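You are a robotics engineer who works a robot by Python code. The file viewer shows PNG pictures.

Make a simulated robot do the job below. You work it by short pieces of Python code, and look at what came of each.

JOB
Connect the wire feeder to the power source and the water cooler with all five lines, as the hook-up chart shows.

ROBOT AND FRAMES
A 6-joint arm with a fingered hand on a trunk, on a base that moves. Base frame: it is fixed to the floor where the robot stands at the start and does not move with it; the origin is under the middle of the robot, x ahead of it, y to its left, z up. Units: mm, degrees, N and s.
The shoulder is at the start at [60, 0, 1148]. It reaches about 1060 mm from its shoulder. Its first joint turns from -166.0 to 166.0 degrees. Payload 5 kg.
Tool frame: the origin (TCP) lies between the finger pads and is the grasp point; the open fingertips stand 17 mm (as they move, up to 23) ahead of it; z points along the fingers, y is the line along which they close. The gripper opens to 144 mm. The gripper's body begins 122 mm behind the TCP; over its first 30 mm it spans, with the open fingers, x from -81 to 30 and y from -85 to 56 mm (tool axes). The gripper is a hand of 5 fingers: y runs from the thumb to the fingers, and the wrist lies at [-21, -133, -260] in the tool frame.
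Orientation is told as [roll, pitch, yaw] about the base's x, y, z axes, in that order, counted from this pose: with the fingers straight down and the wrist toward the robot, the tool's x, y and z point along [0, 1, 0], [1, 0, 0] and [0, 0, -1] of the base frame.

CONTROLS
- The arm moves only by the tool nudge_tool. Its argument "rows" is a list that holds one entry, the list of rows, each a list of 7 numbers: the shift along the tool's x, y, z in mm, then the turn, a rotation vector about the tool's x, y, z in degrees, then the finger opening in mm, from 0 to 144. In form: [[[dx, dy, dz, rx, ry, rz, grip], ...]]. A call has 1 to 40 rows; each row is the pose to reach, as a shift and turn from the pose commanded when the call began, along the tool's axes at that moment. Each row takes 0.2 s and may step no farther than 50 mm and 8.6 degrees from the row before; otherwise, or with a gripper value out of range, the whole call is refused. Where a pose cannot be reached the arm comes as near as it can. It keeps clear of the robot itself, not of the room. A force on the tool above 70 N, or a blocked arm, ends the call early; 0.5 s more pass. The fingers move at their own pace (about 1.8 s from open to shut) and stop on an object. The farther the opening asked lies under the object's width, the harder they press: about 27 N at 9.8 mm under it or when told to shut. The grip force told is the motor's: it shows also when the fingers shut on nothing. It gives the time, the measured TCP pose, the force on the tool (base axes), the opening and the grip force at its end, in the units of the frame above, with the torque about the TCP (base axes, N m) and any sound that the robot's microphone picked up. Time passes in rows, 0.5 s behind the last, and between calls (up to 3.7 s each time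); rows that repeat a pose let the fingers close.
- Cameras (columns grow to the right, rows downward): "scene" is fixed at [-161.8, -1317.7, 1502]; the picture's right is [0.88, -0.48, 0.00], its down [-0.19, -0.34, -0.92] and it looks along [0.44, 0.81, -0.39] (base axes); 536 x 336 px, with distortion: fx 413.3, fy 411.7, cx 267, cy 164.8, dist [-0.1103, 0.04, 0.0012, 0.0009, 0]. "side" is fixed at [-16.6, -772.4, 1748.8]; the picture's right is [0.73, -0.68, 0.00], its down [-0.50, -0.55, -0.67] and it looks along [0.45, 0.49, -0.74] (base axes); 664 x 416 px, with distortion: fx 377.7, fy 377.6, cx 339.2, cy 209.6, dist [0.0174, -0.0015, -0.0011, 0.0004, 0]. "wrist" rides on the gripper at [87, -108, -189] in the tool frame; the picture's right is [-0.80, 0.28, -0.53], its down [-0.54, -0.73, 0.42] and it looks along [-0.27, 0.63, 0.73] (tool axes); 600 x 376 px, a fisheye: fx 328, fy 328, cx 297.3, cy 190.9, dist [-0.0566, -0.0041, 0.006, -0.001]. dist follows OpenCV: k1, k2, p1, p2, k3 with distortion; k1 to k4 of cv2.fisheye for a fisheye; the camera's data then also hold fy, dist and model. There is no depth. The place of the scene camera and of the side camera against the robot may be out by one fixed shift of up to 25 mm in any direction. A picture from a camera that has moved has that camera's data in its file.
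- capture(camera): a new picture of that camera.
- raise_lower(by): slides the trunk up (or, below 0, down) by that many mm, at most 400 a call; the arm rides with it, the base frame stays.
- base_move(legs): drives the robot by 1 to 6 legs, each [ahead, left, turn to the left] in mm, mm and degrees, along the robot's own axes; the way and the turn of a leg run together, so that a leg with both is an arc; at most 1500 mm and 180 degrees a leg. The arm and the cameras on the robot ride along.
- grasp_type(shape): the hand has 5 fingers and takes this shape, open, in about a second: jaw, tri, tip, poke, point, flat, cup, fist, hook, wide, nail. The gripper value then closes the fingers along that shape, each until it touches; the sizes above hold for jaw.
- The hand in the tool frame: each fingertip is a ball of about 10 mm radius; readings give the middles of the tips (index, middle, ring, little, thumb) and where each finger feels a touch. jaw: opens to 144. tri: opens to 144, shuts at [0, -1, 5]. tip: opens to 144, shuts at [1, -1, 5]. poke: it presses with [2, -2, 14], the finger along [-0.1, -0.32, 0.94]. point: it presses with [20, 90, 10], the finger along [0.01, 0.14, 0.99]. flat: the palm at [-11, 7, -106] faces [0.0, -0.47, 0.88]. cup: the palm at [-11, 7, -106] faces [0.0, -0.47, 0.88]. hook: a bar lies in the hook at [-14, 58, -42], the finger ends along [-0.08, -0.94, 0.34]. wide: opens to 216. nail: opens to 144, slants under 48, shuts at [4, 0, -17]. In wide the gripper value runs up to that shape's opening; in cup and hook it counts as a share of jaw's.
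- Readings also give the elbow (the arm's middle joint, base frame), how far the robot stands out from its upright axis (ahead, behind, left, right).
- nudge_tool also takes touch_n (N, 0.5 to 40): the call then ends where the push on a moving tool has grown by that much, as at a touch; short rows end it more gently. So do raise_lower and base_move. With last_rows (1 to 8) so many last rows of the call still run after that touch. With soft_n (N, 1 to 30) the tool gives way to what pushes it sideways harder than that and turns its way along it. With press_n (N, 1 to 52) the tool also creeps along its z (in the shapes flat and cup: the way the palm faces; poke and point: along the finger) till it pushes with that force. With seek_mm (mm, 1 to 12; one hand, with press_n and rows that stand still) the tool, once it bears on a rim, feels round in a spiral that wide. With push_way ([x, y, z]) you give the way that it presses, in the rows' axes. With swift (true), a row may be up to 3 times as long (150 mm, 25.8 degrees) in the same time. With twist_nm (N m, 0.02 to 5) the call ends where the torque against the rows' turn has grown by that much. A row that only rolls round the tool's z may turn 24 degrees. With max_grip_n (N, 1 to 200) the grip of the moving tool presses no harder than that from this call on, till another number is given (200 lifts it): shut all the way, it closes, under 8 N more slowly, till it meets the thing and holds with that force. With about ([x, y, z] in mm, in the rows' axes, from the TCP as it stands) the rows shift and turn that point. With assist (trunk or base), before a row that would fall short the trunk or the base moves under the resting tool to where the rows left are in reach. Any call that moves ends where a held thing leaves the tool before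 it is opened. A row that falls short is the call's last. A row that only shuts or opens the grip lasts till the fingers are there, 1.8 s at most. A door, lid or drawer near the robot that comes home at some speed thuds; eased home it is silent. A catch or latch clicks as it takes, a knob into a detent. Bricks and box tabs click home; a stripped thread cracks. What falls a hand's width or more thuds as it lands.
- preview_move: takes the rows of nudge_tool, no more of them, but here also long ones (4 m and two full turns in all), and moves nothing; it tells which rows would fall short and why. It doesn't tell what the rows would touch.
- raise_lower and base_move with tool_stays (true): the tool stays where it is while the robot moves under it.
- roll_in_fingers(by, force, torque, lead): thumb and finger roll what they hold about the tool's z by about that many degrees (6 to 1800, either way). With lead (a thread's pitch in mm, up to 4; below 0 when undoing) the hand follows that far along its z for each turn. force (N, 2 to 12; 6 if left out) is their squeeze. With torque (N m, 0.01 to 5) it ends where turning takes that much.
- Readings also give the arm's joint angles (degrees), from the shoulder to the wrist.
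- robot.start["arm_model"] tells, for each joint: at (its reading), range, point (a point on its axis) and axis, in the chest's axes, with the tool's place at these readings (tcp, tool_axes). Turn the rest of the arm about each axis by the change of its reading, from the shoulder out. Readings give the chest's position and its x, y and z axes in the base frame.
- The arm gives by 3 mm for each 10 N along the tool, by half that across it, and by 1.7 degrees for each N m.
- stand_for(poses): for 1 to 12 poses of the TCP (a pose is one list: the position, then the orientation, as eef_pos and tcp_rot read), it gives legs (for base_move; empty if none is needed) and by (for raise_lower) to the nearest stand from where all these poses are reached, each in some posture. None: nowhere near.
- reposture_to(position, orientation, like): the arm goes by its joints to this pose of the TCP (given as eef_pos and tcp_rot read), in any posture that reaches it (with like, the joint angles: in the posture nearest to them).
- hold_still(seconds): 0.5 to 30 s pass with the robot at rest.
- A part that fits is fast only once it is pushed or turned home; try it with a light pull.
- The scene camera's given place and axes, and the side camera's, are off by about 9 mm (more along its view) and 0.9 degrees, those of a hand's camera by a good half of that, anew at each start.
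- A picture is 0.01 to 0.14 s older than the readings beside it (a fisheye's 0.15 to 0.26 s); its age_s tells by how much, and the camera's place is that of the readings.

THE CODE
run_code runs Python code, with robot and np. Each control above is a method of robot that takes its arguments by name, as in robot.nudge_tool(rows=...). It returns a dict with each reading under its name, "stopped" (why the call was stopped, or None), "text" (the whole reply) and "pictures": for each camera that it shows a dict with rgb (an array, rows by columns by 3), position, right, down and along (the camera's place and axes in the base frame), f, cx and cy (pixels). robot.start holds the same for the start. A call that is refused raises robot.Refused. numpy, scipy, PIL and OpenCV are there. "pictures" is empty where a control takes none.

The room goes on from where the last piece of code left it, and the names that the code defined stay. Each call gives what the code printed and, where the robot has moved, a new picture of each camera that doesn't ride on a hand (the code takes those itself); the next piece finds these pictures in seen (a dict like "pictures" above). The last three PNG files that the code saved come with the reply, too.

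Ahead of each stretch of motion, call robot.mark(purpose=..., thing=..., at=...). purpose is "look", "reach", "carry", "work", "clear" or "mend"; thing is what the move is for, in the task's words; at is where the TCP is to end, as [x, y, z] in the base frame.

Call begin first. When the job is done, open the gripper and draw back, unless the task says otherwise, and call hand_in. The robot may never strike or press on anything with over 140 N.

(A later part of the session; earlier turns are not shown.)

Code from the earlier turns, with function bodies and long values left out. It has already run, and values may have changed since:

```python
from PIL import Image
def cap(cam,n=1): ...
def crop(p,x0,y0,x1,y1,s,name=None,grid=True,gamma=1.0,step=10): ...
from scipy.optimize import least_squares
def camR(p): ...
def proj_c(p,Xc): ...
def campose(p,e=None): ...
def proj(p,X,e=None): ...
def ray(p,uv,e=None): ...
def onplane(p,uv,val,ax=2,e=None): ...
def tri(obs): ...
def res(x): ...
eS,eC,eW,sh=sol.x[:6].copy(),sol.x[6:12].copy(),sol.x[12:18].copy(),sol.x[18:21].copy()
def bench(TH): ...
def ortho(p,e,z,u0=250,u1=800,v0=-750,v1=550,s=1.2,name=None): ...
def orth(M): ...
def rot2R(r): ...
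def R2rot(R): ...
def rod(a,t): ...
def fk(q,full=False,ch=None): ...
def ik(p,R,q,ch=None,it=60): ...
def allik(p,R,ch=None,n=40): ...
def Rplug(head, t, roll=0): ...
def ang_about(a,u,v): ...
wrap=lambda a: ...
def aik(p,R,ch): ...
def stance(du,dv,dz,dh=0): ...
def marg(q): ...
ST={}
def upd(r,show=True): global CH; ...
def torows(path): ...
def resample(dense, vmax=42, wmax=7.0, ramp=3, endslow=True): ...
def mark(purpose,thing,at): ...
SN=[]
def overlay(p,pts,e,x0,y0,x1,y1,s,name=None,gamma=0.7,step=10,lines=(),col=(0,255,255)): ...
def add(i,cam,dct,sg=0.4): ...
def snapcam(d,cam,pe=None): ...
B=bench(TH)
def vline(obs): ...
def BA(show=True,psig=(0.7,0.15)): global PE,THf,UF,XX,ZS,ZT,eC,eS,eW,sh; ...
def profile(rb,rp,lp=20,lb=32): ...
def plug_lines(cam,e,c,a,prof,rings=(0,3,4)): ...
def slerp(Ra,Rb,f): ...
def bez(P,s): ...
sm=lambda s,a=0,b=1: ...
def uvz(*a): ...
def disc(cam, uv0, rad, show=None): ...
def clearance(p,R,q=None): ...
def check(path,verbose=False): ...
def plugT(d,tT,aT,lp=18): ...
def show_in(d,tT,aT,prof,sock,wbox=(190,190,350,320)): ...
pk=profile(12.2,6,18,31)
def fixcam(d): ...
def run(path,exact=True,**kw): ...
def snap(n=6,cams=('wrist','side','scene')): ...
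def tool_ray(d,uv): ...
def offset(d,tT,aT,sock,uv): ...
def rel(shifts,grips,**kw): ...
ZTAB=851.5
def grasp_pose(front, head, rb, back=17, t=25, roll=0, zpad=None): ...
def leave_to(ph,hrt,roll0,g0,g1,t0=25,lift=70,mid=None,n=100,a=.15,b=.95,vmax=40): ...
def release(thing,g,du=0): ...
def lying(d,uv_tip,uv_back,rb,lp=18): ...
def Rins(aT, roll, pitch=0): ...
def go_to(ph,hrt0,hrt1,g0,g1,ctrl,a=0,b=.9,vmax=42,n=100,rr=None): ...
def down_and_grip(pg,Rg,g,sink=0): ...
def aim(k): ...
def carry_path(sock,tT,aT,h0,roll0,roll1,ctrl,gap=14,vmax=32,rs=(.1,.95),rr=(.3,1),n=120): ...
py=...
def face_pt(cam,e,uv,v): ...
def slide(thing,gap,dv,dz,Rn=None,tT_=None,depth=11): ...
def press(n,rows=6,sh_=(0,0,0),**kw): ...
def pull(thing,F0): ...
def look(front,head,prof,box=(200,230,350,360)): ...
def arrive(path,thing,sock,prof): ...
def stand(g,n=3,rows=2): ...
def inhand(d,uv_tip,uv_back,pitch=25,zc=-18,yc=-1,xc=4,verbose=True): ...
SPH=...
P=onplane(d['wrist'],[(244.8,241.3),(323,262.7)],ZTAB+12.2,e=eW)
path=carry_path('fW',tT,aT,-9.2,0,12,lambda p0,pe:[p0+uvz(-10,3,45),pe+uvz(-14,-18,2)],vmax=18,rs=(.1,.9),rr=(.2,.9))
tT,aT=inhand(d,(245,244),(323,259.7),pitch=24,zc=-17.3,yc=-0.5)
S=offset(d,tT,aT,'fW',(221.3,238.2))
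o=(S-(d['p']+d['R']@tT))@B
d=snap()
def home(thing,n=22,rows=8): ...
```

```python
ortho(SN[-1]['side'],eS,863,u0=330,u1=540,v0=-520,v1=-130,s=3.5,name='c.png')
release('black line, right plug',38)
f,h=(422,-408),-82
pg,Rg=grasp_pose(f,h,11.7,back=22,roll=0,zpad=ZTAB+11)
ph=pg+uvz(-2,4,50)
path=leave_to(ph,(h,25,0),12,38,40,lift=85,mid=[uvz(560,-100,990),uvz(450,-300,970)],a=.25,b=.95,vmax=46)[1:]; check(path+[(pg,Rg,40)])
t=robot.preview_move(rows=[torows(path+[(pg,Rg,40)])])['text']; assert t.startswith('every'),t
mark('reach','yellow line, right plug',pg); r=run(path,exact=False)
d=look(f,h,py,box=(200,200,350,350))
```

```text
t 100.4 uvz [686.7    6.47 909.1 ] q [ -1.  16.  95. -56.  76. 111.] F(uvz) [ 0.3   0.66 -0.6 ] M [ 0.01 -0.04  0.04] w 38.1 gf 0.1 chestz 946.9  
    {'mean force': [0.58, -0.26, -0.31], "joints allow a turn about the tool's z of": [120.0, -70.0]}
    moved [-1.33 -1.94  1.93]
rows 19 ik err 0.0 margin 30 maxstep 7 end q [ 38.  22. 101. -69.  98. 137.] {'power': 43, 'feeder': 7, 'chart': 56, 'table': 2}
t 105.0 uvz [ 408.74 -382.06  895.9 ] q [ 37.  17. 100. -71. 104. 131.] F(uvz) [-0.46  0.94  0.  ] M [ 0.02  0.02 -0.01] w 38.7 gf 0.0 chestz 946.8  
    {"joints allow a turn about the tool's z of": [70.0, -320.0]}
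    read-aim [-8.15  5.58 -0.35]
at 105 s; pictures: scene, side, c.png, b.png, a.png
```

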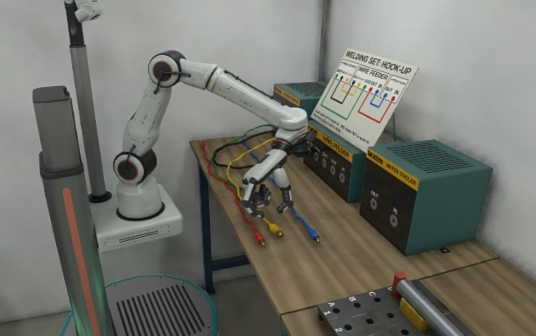

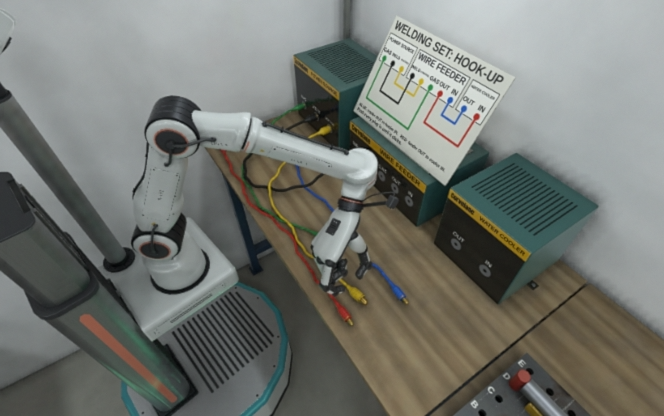

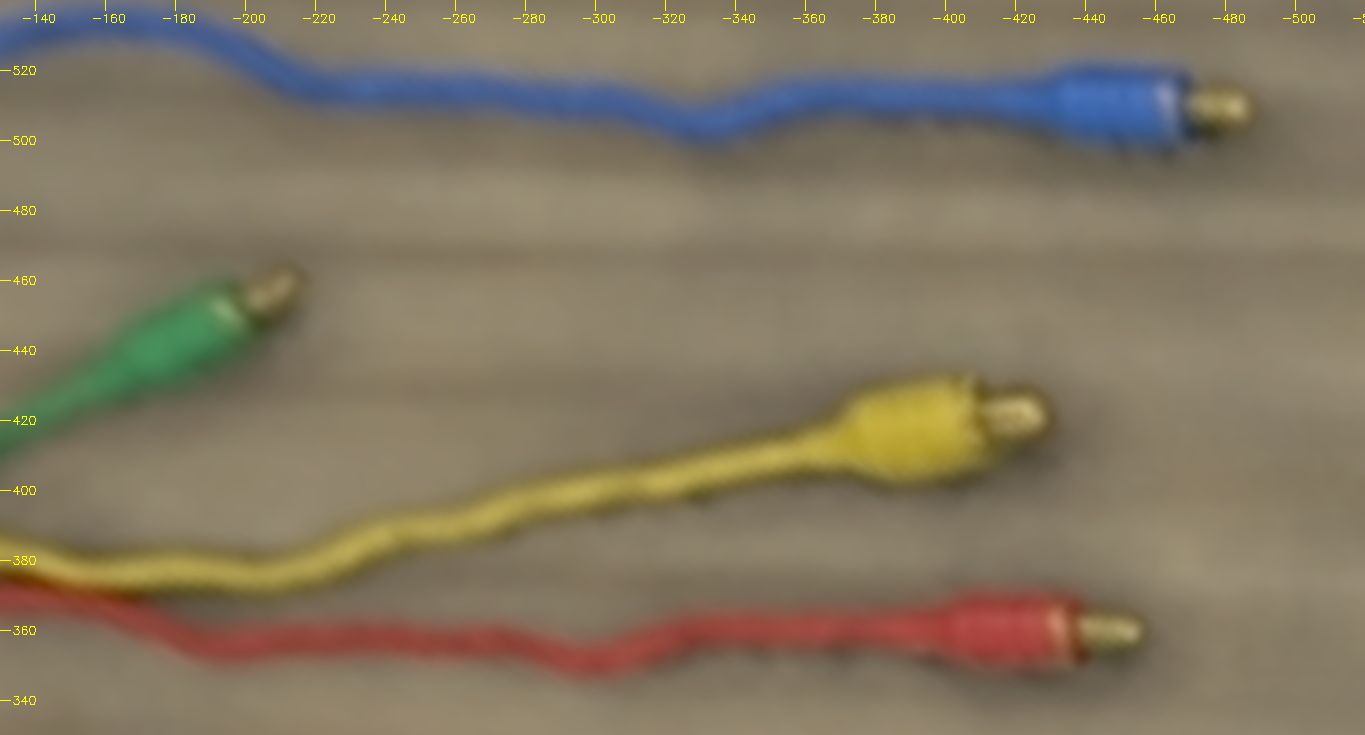

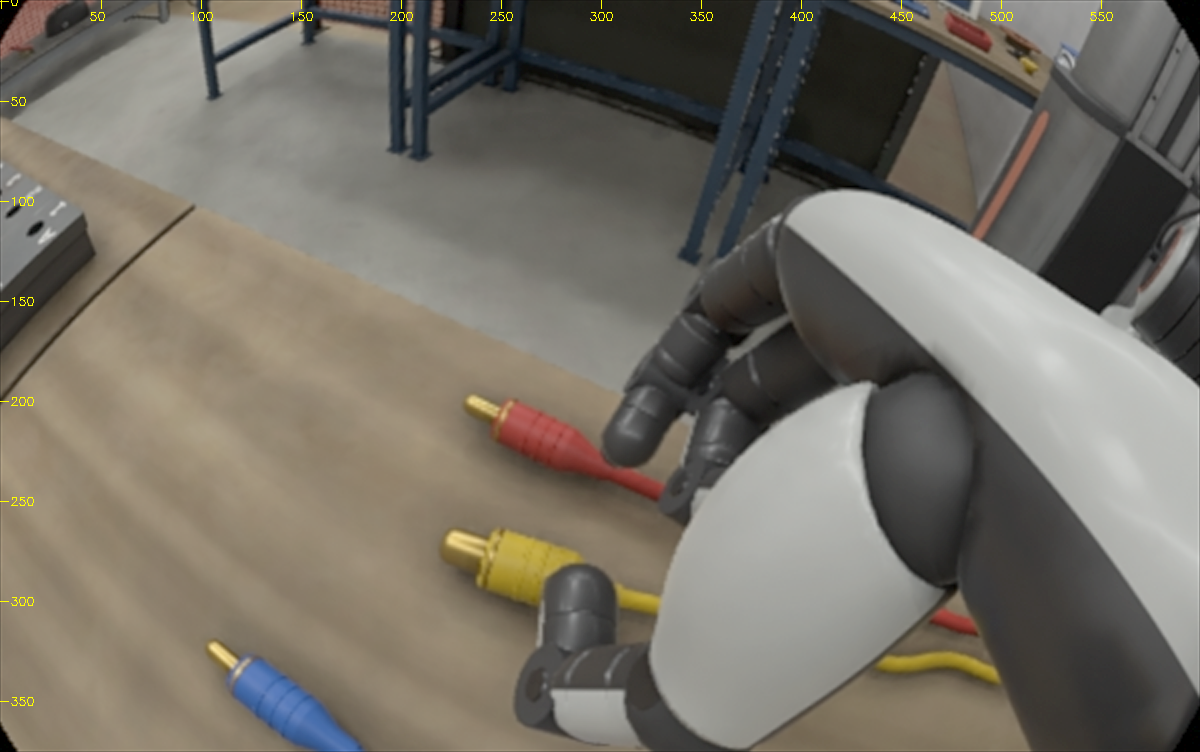

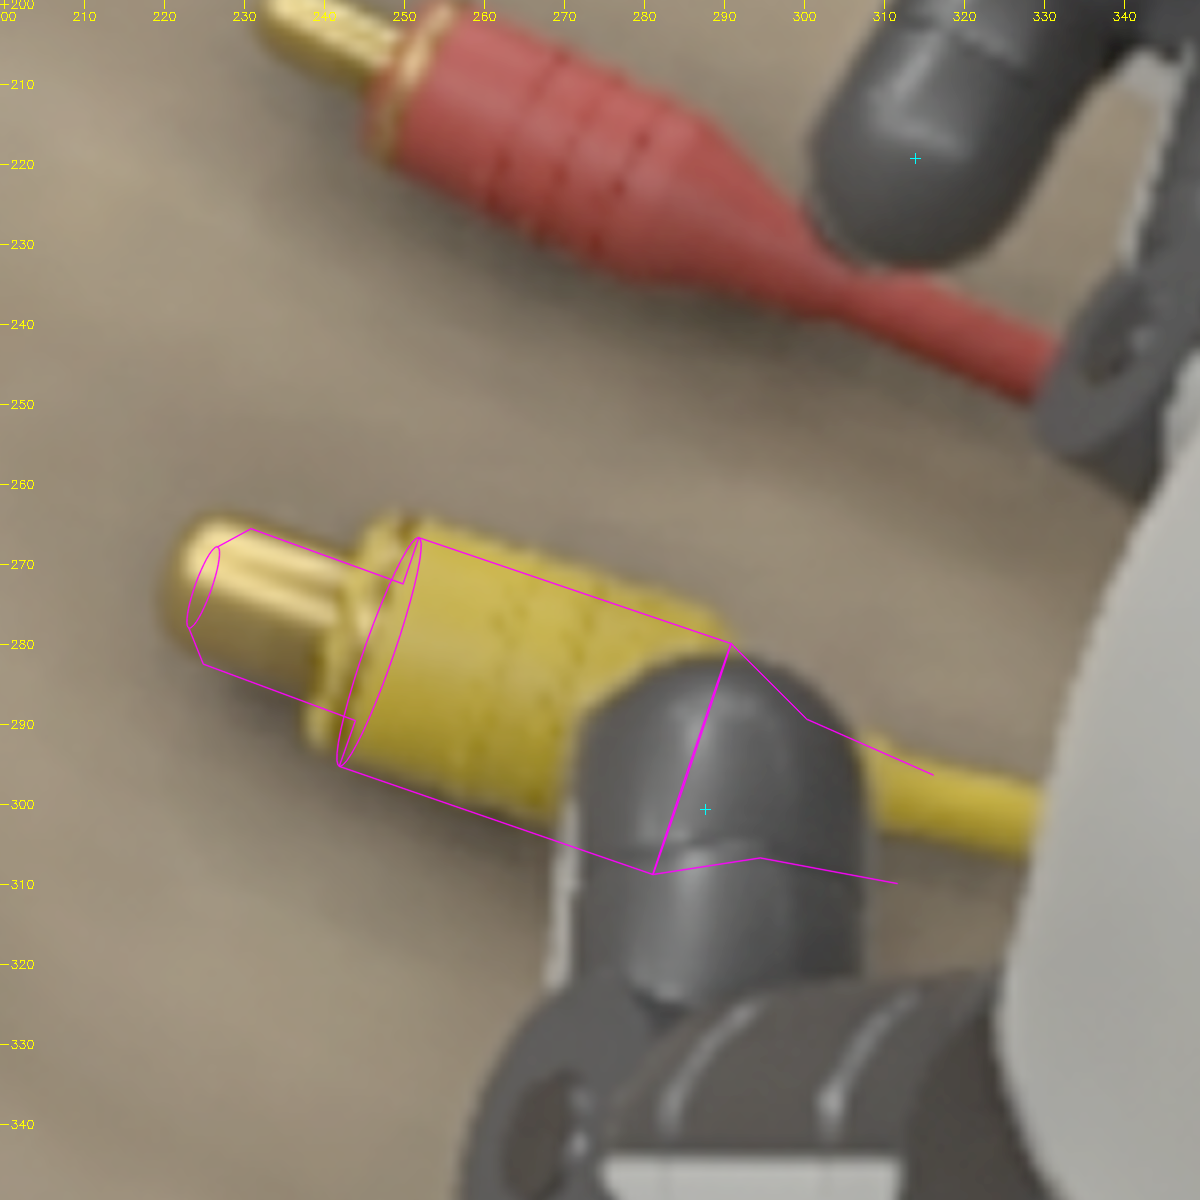

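```python
f,h=lying(d,(220,270.8),(310,297.5),11.7)
pg,Rg=grasp_pose(f,h,11.7,back=22,roll=-1,zpad=ZTAB+10.5)
r=down_and_grip(pg,Rg,37); print(r['fingertips'],(ST['p']+np.array(r['fingertips'])@ST['R'].T)[[0,4],2]-ZTAB)
d=snap(); overlay(d['wrist'],d['p']+d['tips']@d['R'].T,eW,220,180,370,330,8,'a.png',gamma=0.6)
```

```text
front [ 421.54 -412.31  863.2 ] head -79.3
rows 6 ik err 0.0 margin 36 maxstep 3 end q [ 38.  22. 101. -70.  96. 136.] {'table': 1}
t 107.1 uvz [ 418.71 -397.97  844.4 ] q [ 38.  22. 101. -70.  96. 136.] F(uvz) [-0.1  -0.62 -0.1 ] M [ 0.02 -0.03  0.01] w 26.5 gf 0.0 chestz 946.7  
    {'touch': [None, None, None, None, [-3.7, -27.7, -8.3]], "joints allow a turn about the tool's z of": [70.0, -130.0]}
    read-aim [ 1.32 -1.8  -1.36]
[[3.7, 20.6, -15.7], [-13.1, -5.8, -67.6], [-35.3, -10.3, -77.8], [-50.9, -12.7, -87.5], [2.8, -25.0, -18.3]] [ 9.63 10.95]
at 107 s; pictures: scene, side, a.png
```

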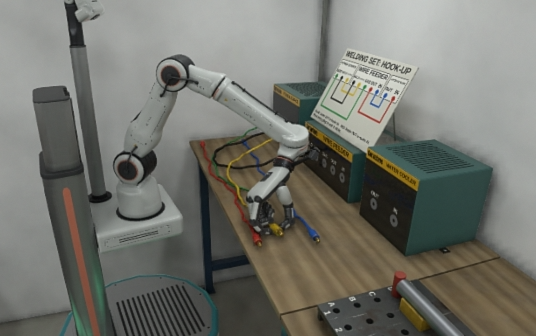

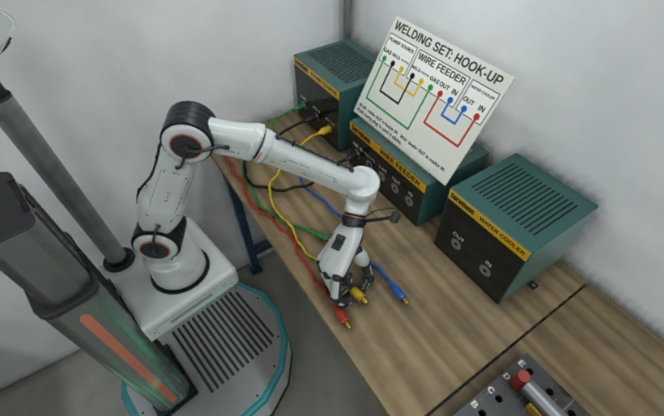

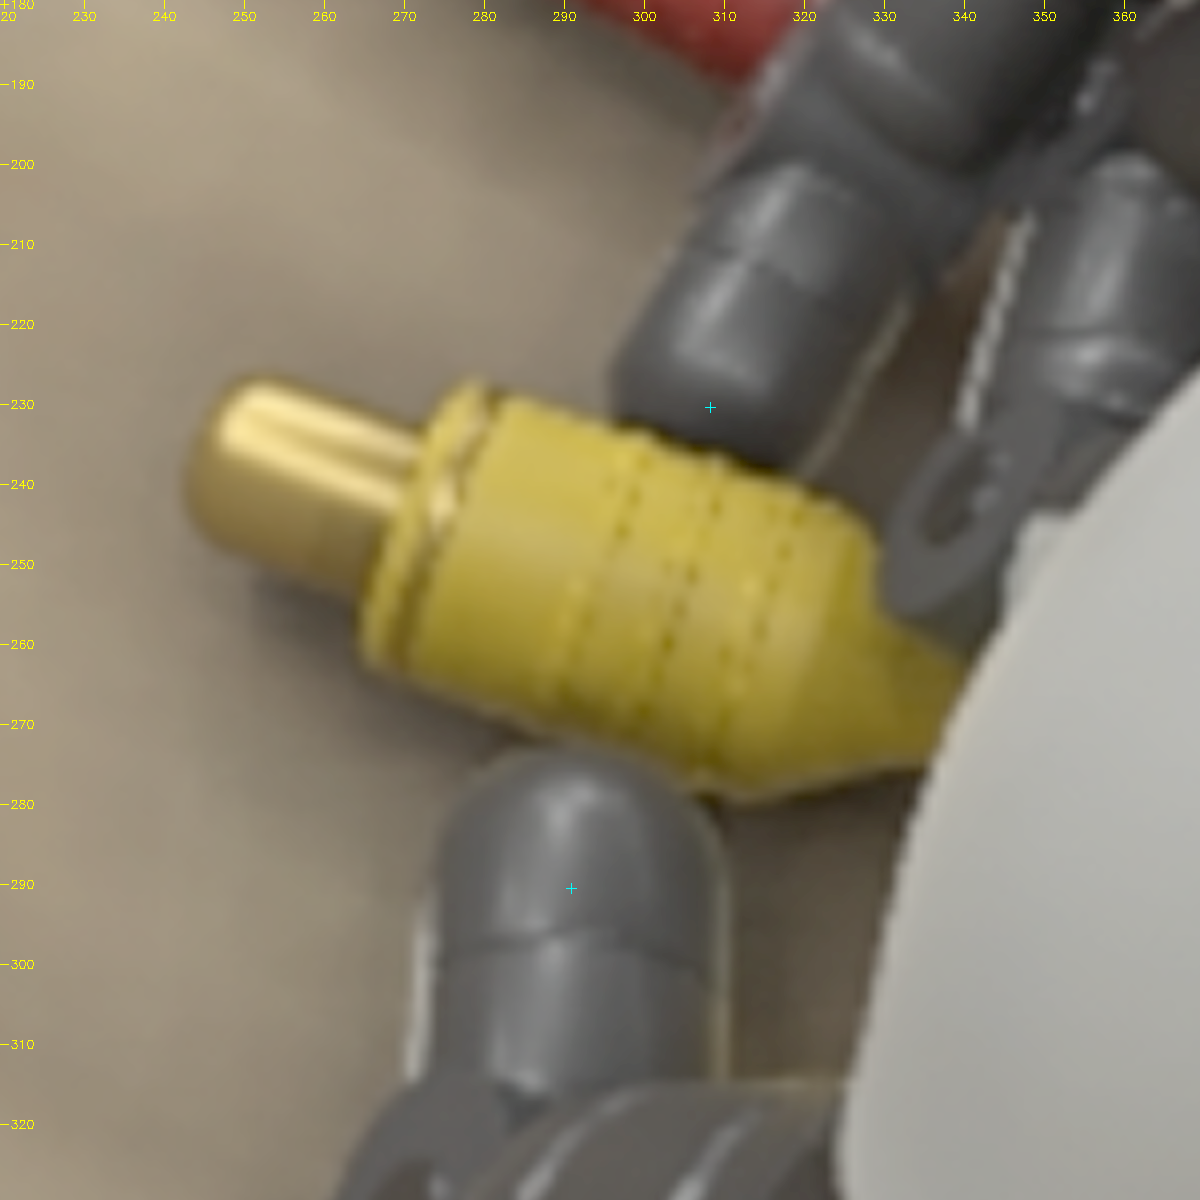

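```python
d=snap(); overlay(d['wrist'],d['p']+d['tips']@d['R'].T,eW,220,180,370,330,8,'a.png',gamma=0.6)
```

```text
at 107 s; pictures: a.png
```

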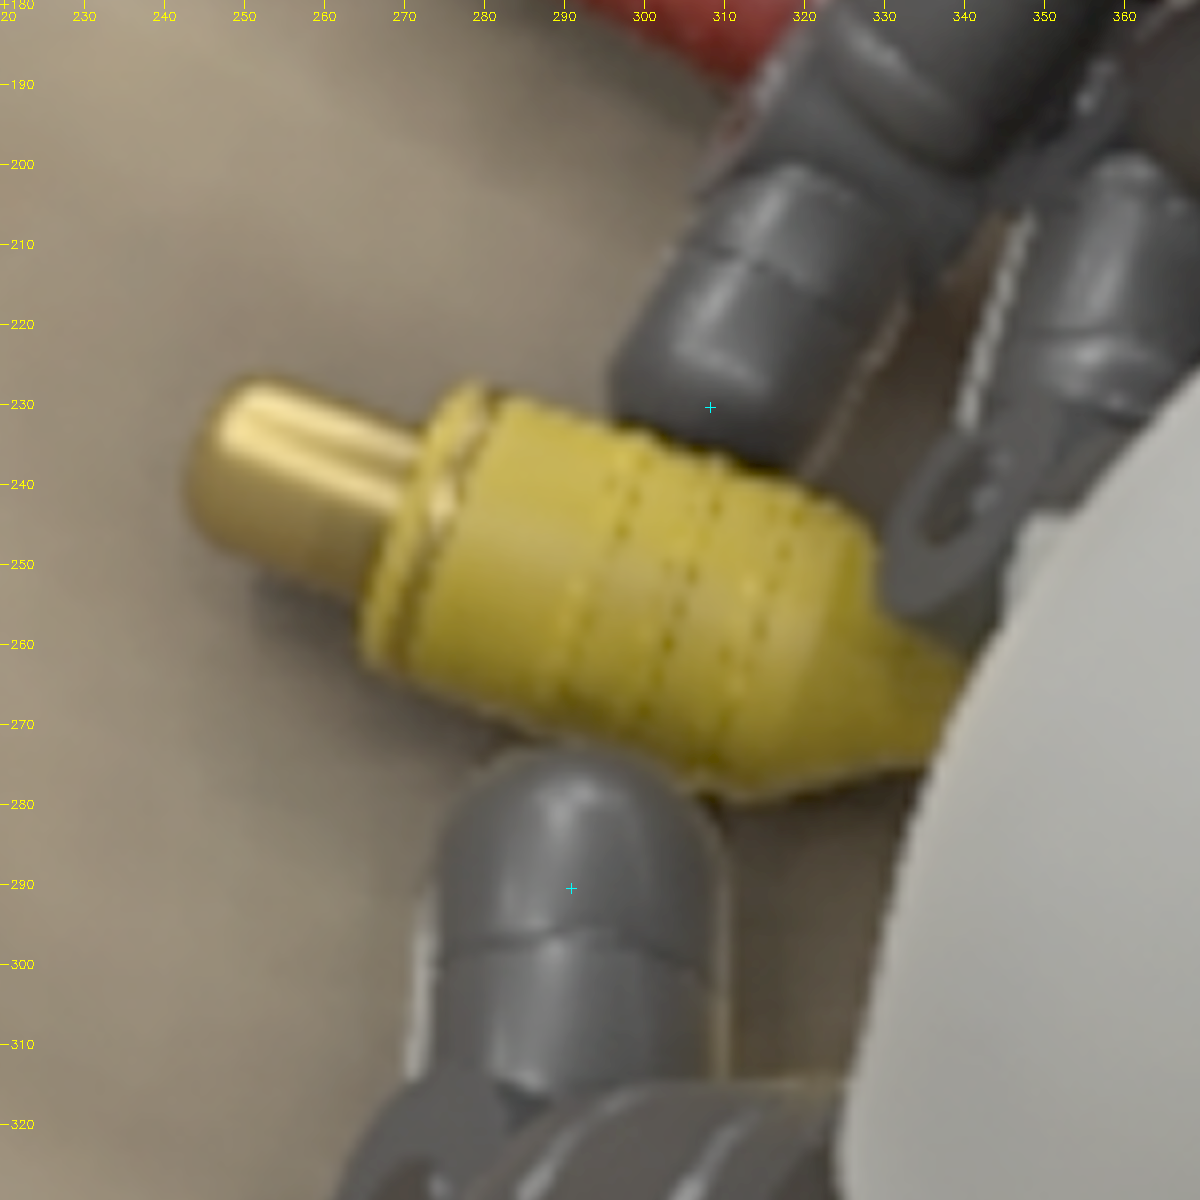

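```python
pk_,Pk=ST['p'].copy(),ST['P']
r=rel([(0,0,0)],[0]); ST['p']=(pk_*2+ST['p'])/3; ST['P']=0.2; print(r['fingertips'])
d=snap(); overlay(d['wrist'],d['p']+d['tips']@d['R'].T,eW,220,180,370,330,8,'a.png',gamma=0.6)
```

```text
t 107.9 uvz [ 419.41 -397.25  843.7 ] q [ 38.  22. 101. -70.  96. 136.] F(uvz) [ 0.02 -0.1  -0.2 ] M [ 0.01 -0.02  0.03] w 17.5 gf 11.7 chestz 946.7  
    {'mean force': [0.04, 0.05, 0.64], 'touch': [[4.3, 10.6, -16.2], None, None, None, [3.9, -13.6, -17.6]], "joints allow a turn about the tool's z of": [70.0, -130.0]}
    moved [ 1.19 -0.14 -1.1 ]
[[4.0, 17.1, -16.6], [-11.4, -5.3, -73.6], [-35.0, -10.0, -84.8], [-51.1, -10.2, -94.3], [2.4, -21.5, -18.3]]
at 108 s; pictures: scene, side, a.png
```

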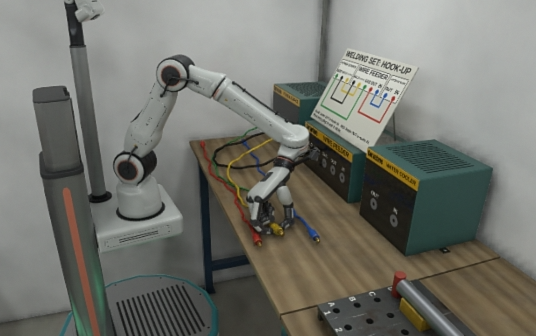

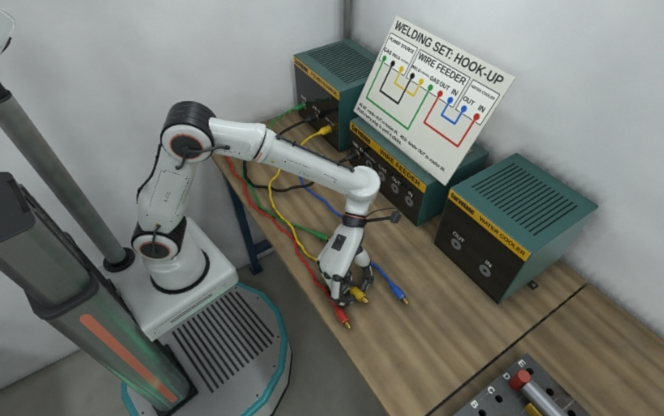

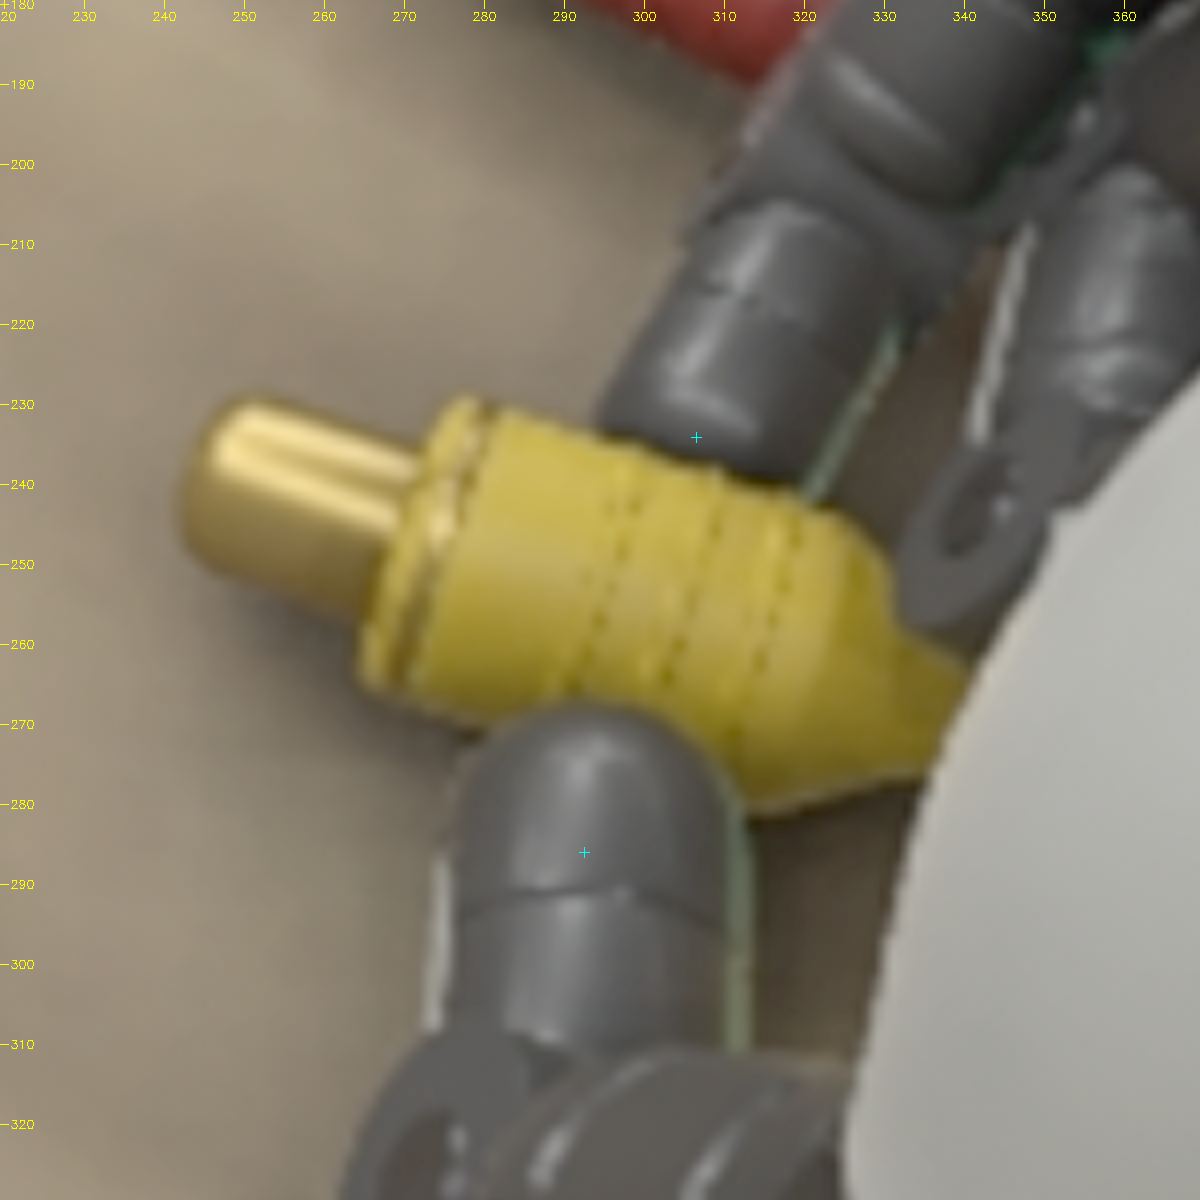

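```python
d=SN[-1]
tT,aT=inhand(d,(241.8,238.3),(318.8,262.3),zc=-17,yc=-1.7)
path=carry_path('fC',tT,aT,-79.3,-1,12,lambda p0,pe:[p0+uvz(5,5,100),uvz(540,-270,990),uvz(620,-90,975),pe+uvz(-35,0,14)],rs=(.1,.8),vmax=30); 
path=[(ST['p']+[0,0,1.5],ST['R'],0)]+path; check(path,True)
d=arrive(path,'yellow line, right plug to wire feeder CONTROL','fC',py)
```

```text
tip [38.63 -2.26 -1.6 ] axis [ 0.91 -0.04  0.42] yaw -2.0 at pinch [  4.    -0.92 -17.75]
[ 418.76 -397.05  845.92] [ 38.  22. 101. -70.  96. 136.] {'table': 2}
[ 419.31 -396.49  851.03] [ 38.  21. 101. -70.  97. 135.] {'table': 7}
[ 422.23 -393.37  866.61] [ 37.  20. 100. -71.  99. 133.] {'table': 22}
[ 430.84 -383.65  888.68] [ 36.  20.  98. -72. 103. 130.] {'table': 44}
[ 443.97 -367.88  908.45] [ 34.  19.  96. -73. 107. 128.] {}
[ 458.84 -348.96  923.77] [ 31.  17.  96. -74. 108. 126.] {}
[ 474.38 -328.14  935.61] [ 28.  15.  97. -75. 108. 124.] {}
[ 490.07 -306.07  944.65] [ 25.  13.  98. -75. 106. 122.] {}
[ 505.66 -283.13  951.44] [ 22.  11. 100. -75. 104. 121.] {}
[ 520.61 -260.17  956.15] [ 19.   9. 101. -74. 100. 120.] {}
[ 534.52 -237.94  959.05] [ 17.   7. 103. -73.  96. 118.] {}
[ 547.64 -216.18  960.5 ] [ 15.   5. 105. -71.  92. 117.] {}
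[ 560.15 -194.68  960.63] [ 13.   3. 107. -70.  87. 116.] {}
[ 572.24 -173.24  959.47] [ 12.   1. 109. -68.  82. 114.] {}
[ 584.1  -151.56  956.92] [ 10.   0. 110. -65.  77. 112.] {}
[ 596.13 -129.06  952.6 ] [ 10.  -1. 111. -62.  72. 110.] {}
[ 608.94 -104.99  945.55] [  9.  -1. 112. -58.  66. 107.] {}
[622.03 -81.89 935.1 ] [  8.   1. 112. -55.  63. 105.] {}
[635.43 -64.65 921.73] [  7.   3. 110. -53.  62. 107.] {}
[647.   -58.94 912.2 ] [  7.   5. 109. -52.  61. 108.] {'feeder': 49}
[652.91 -58.47 909.19] [  7.   6. 108. -52.  61. 108.] {'feeder': 43}
rows 21 ik err 0.0 margin 35 maxstep 5 end q [  7.   6. 108. -52.  61. 108.] {'feeder': 43, 'table': 2}
t 113.3 uvz [652.61 -58.92 908.8 ] q [  7.   6. 108. -52.  61. 108.] F(uvz) [ 0.34 -0.25  0.  ] M [-0.04  0.03  0.06] w 17.1 gf 12.3 chestz 946.8  
    {'touch': [[3.6, 9.3, -16.2], None, None, None, [3.9, -12.7, -18.8]], "joints allow a turn about the tool's z of": [150.0, -60.0]}
    read-aim [-0.29 -0.45 -0.39]
[[4.0, 17.1, -16.6], [-11.2, -3.1, -83.3], [-35.9, -6.8, -94.0], [-52.7, -6.7, -100.1], [2.5, -22.0, -19.3]]
at 113 s; pictures: scene, side, a.png, b.png, c.png
```

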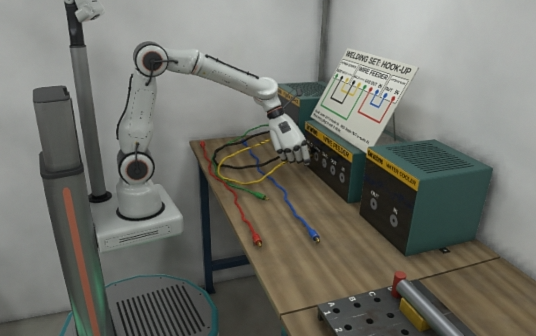

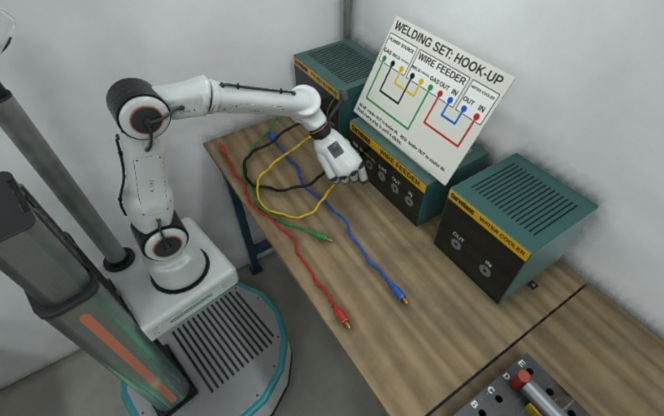

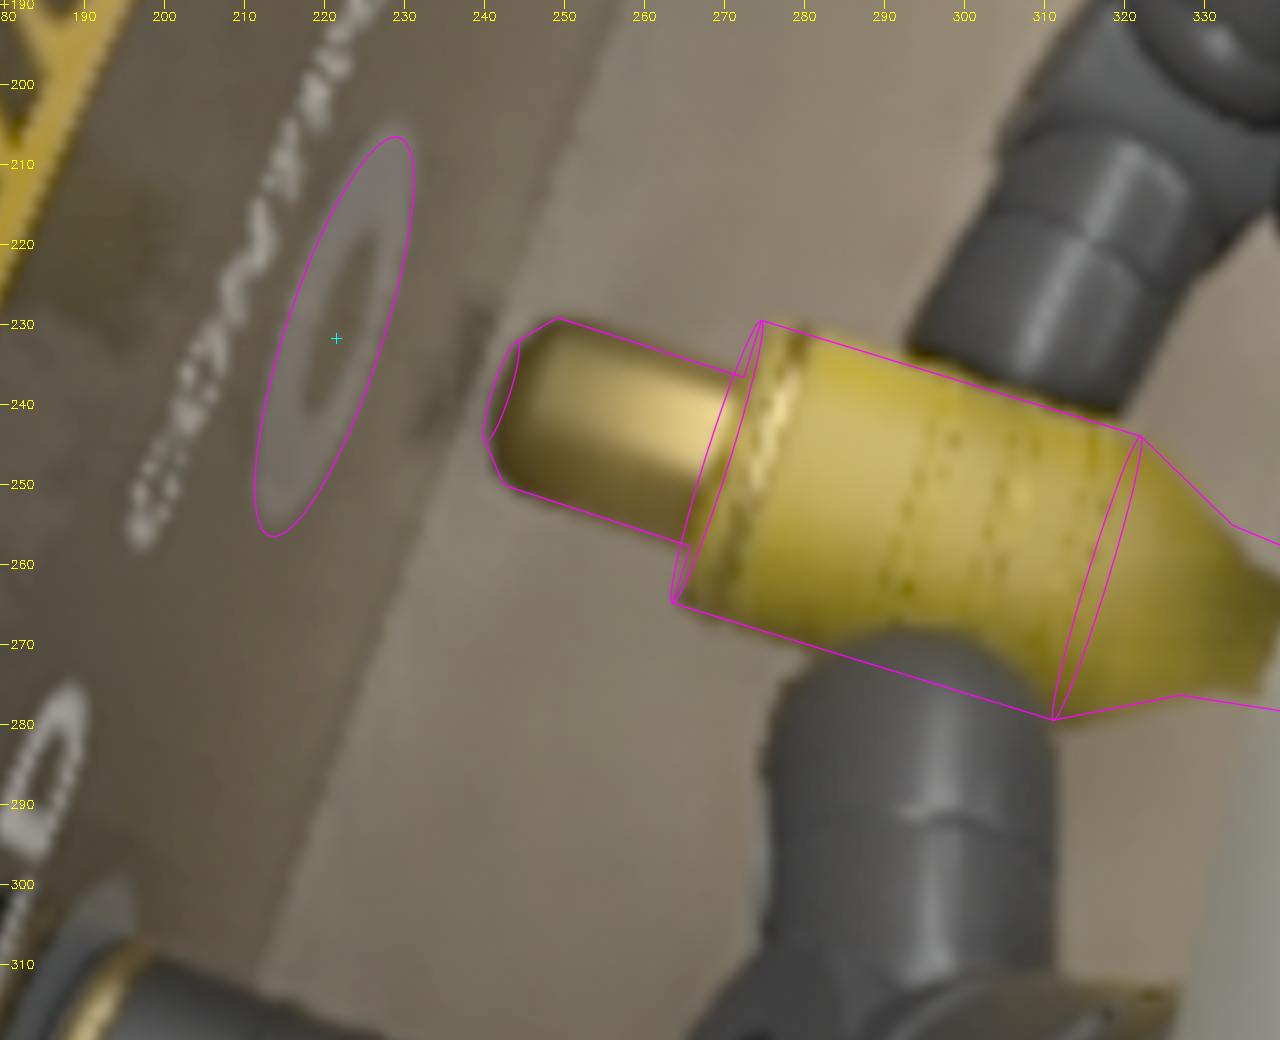

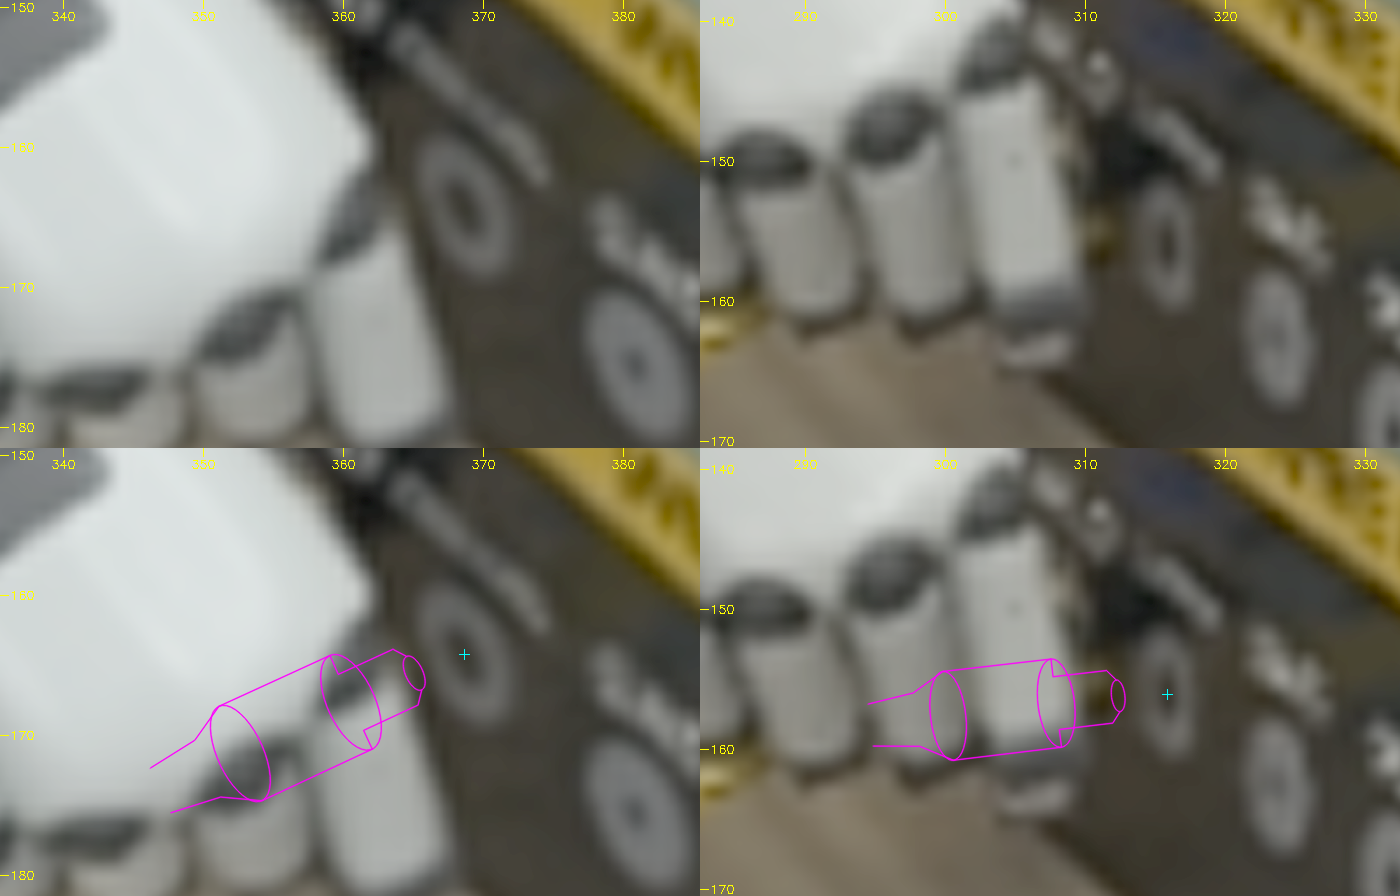

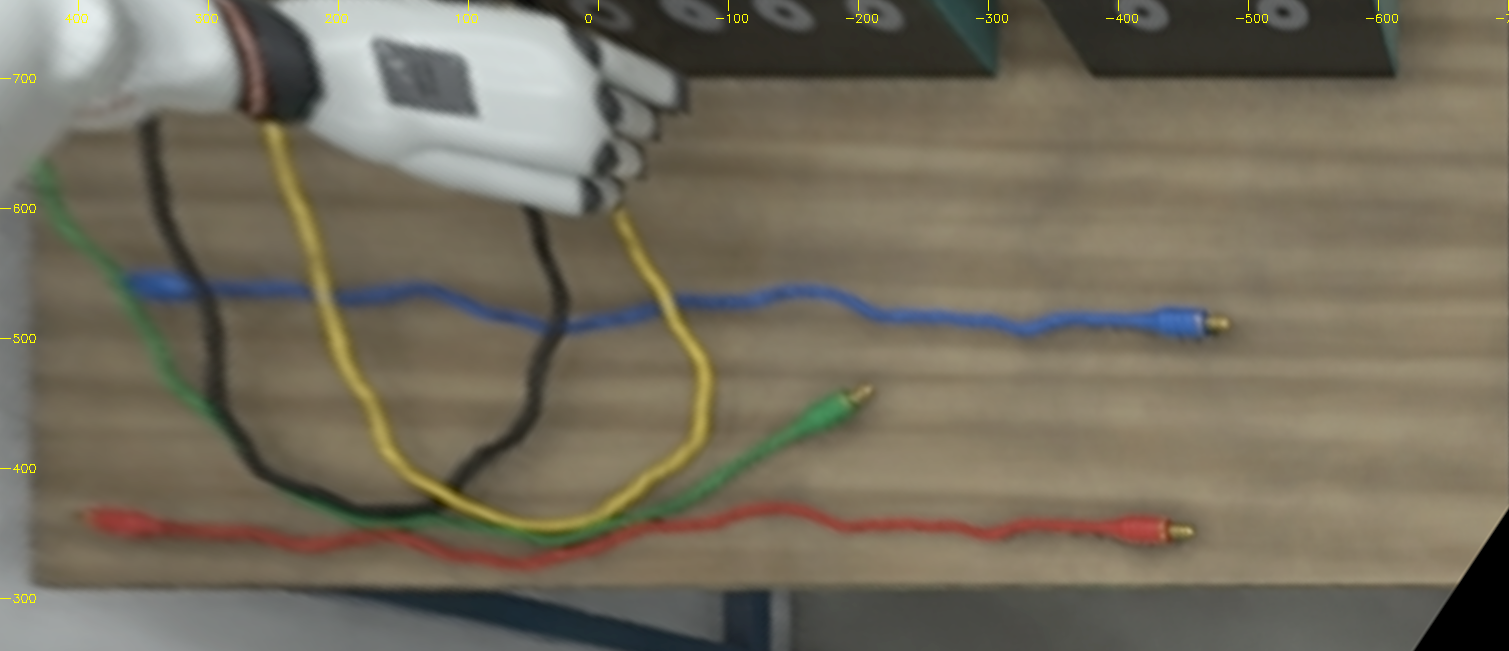

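```python
def slide(thing,gap,dv,dz,Rn=None,tT_=None,depth=11,**kw):
    p0,Ra=ST['p'].copy(),ST['R'].copy(); Rn=Ra if Rn is None else Rn; L=gap+depth; n=int(np.ceil(L/4.2)); path=[]
    for s in np.linspace(0,L,n+1)[1:]:
        f=min(1,s/max(gap-5,3)); R=slerp(Ra,Rn,f); p=p0+uvz(s,dv*f,dz*f)
        if tT_ is not None: p=p+Ra@tT_-R@tT_
        path.append((p,R,0))
    mark('work',thing,path[-1][0]+uvz(18-depth,0,0))
    r=run(path,touch_n=11,exact=False,**kw); short=((path[-1][0]-np.array(r['eef_pos']))@B)[0]
    ok=depth-short>5; print('    depth %.1f'%(depth-short),'ok' if ok else 'NOT IN',r['fingertips'][0],r['fingertips'][4]); return ok
tT,aT=inhand(d,(241.6,238.3),(317,261.7),zc=-17.3,yc=-1.7)
S=offset(d,tT,aT,'fC',(221.8,230.5))
o=(S-(d['p']+d['R']@tT))@B
ok=slide('yellow line, right plug into wire feeder CONTROL',o[0],o[1],np.clip(o[2],-1,1),depth=13,max_grip_n=200)
d=snap(); crop(d['wrist'],200,190,350,330,7,'a.png',gamma=0.6)
```

```text
tip [39.04 -2.42 -1.69] axis [ 0.91 -0.04  0.42] yaw -2.2 at pinch [  4.    -0.94 -18.03]
socket seen [701.66 -61.82 926.  ] model [701.59 -61.13 925.44] tip [687.58 -60.92 926.88] axis [ 1.    0.01 -0.  ] sock-tip [14.08 -0.9  -0.88]
t 115.2 uvz [678.75 -58.94 906.5 ] q [  7.  10. 103. -52.  61. 106.] F(uvz) [-4.58 -2.36 -0.3 ] M [ 0.14 -0.1   0.11] w 16.4 gf 26.8 chestz 946.9  
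    {'touch': [[4.7, 10.8, -16.2], None, None, None, [2.4, -12.8, -18.2]], "joints allow a turn about the tool's z of": [140.0, -60.0]}
    read-aim [-1.14  0.43 -1.67]
    depth 11.9 ok [4.0, 17.1, -16.6] [3.2, -20.9, -19.2]
at 115 s; pictures: scene, side, a.png
```

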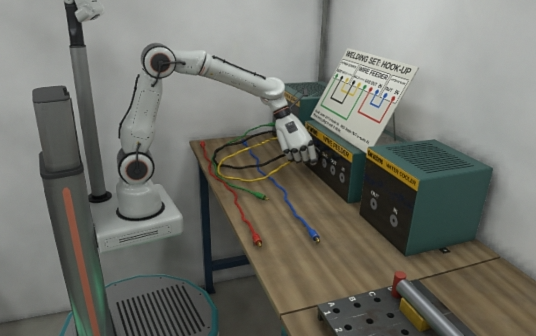

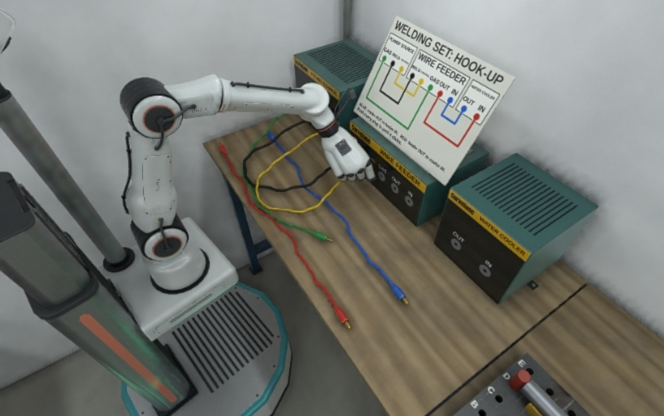

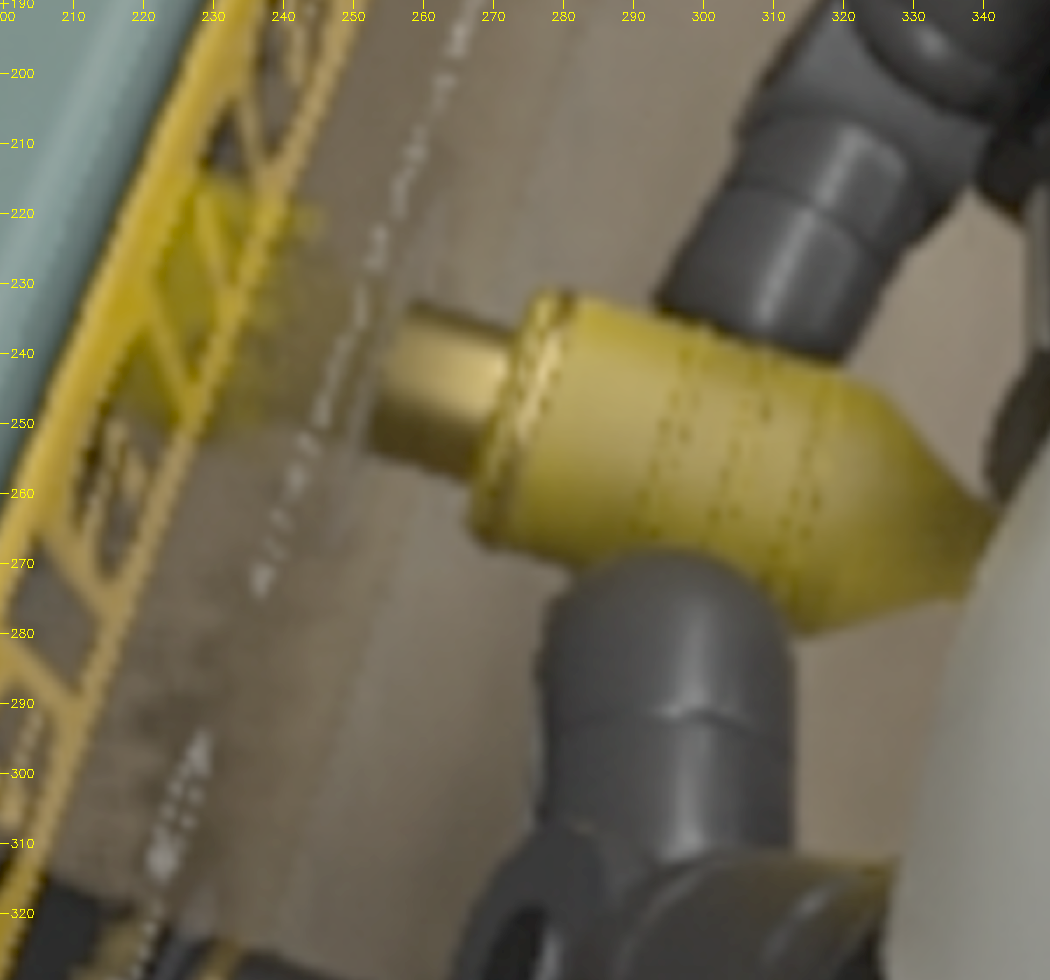

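```python
def pull(thing,F0):
    mark('work',thing+': light pull',ST['p']+uvz(-2,0,0)); L=0.45*(F0+6)
    return rel([(-L*.4,0,0),(-L*.78,0,0),(-L,0,0)],[0,0,0])
home('yellow line, right plug',24,10)
```

```text
t 117.4 uvz [687.64 -60.03 907.2 ] q [  7.  12. 101. -52.  62. 106.] F(uvz) [-18.41  -2.07  -0.6 ] M [ 0.21 -0.27 -0.02] w 16.9 gf 27.0 chestz 946.5  
    {'mean force': [-15.17, -0.37, 0.16], 'touch': [[4.5, 11.4, -15.6], None, None, None, [2.5, -11.4, -19.2]], "joints allow a turn about the tool's z of": [140.0, -60.0], 'heard': 'snap'}
    moved [ 8.82 -1.14  0.65] [4.3, 17.8, -16.4] [1.0, -20.1, -18.7]
t 118.4 uvz [686.52 -58.69 907.6 ] q [  7.  12. 102. -52.  62. 106.] F(uvz) [ 3.09 -3.45 -0.8 ] M [0.1  0.06 0.07] w 16.3 gf 26.9 chestz 947.0  
    {'touch': [[3.5, 11.0, -15.7], None, None, None, [3.2, -13.5, -17.9]], "joints allow a turn about the tool's z of": [140.0, -60.0]}
    moved [-1.3   1.67  0.01]
at 118 s; pictures: scene, side, a.png, b.png
```

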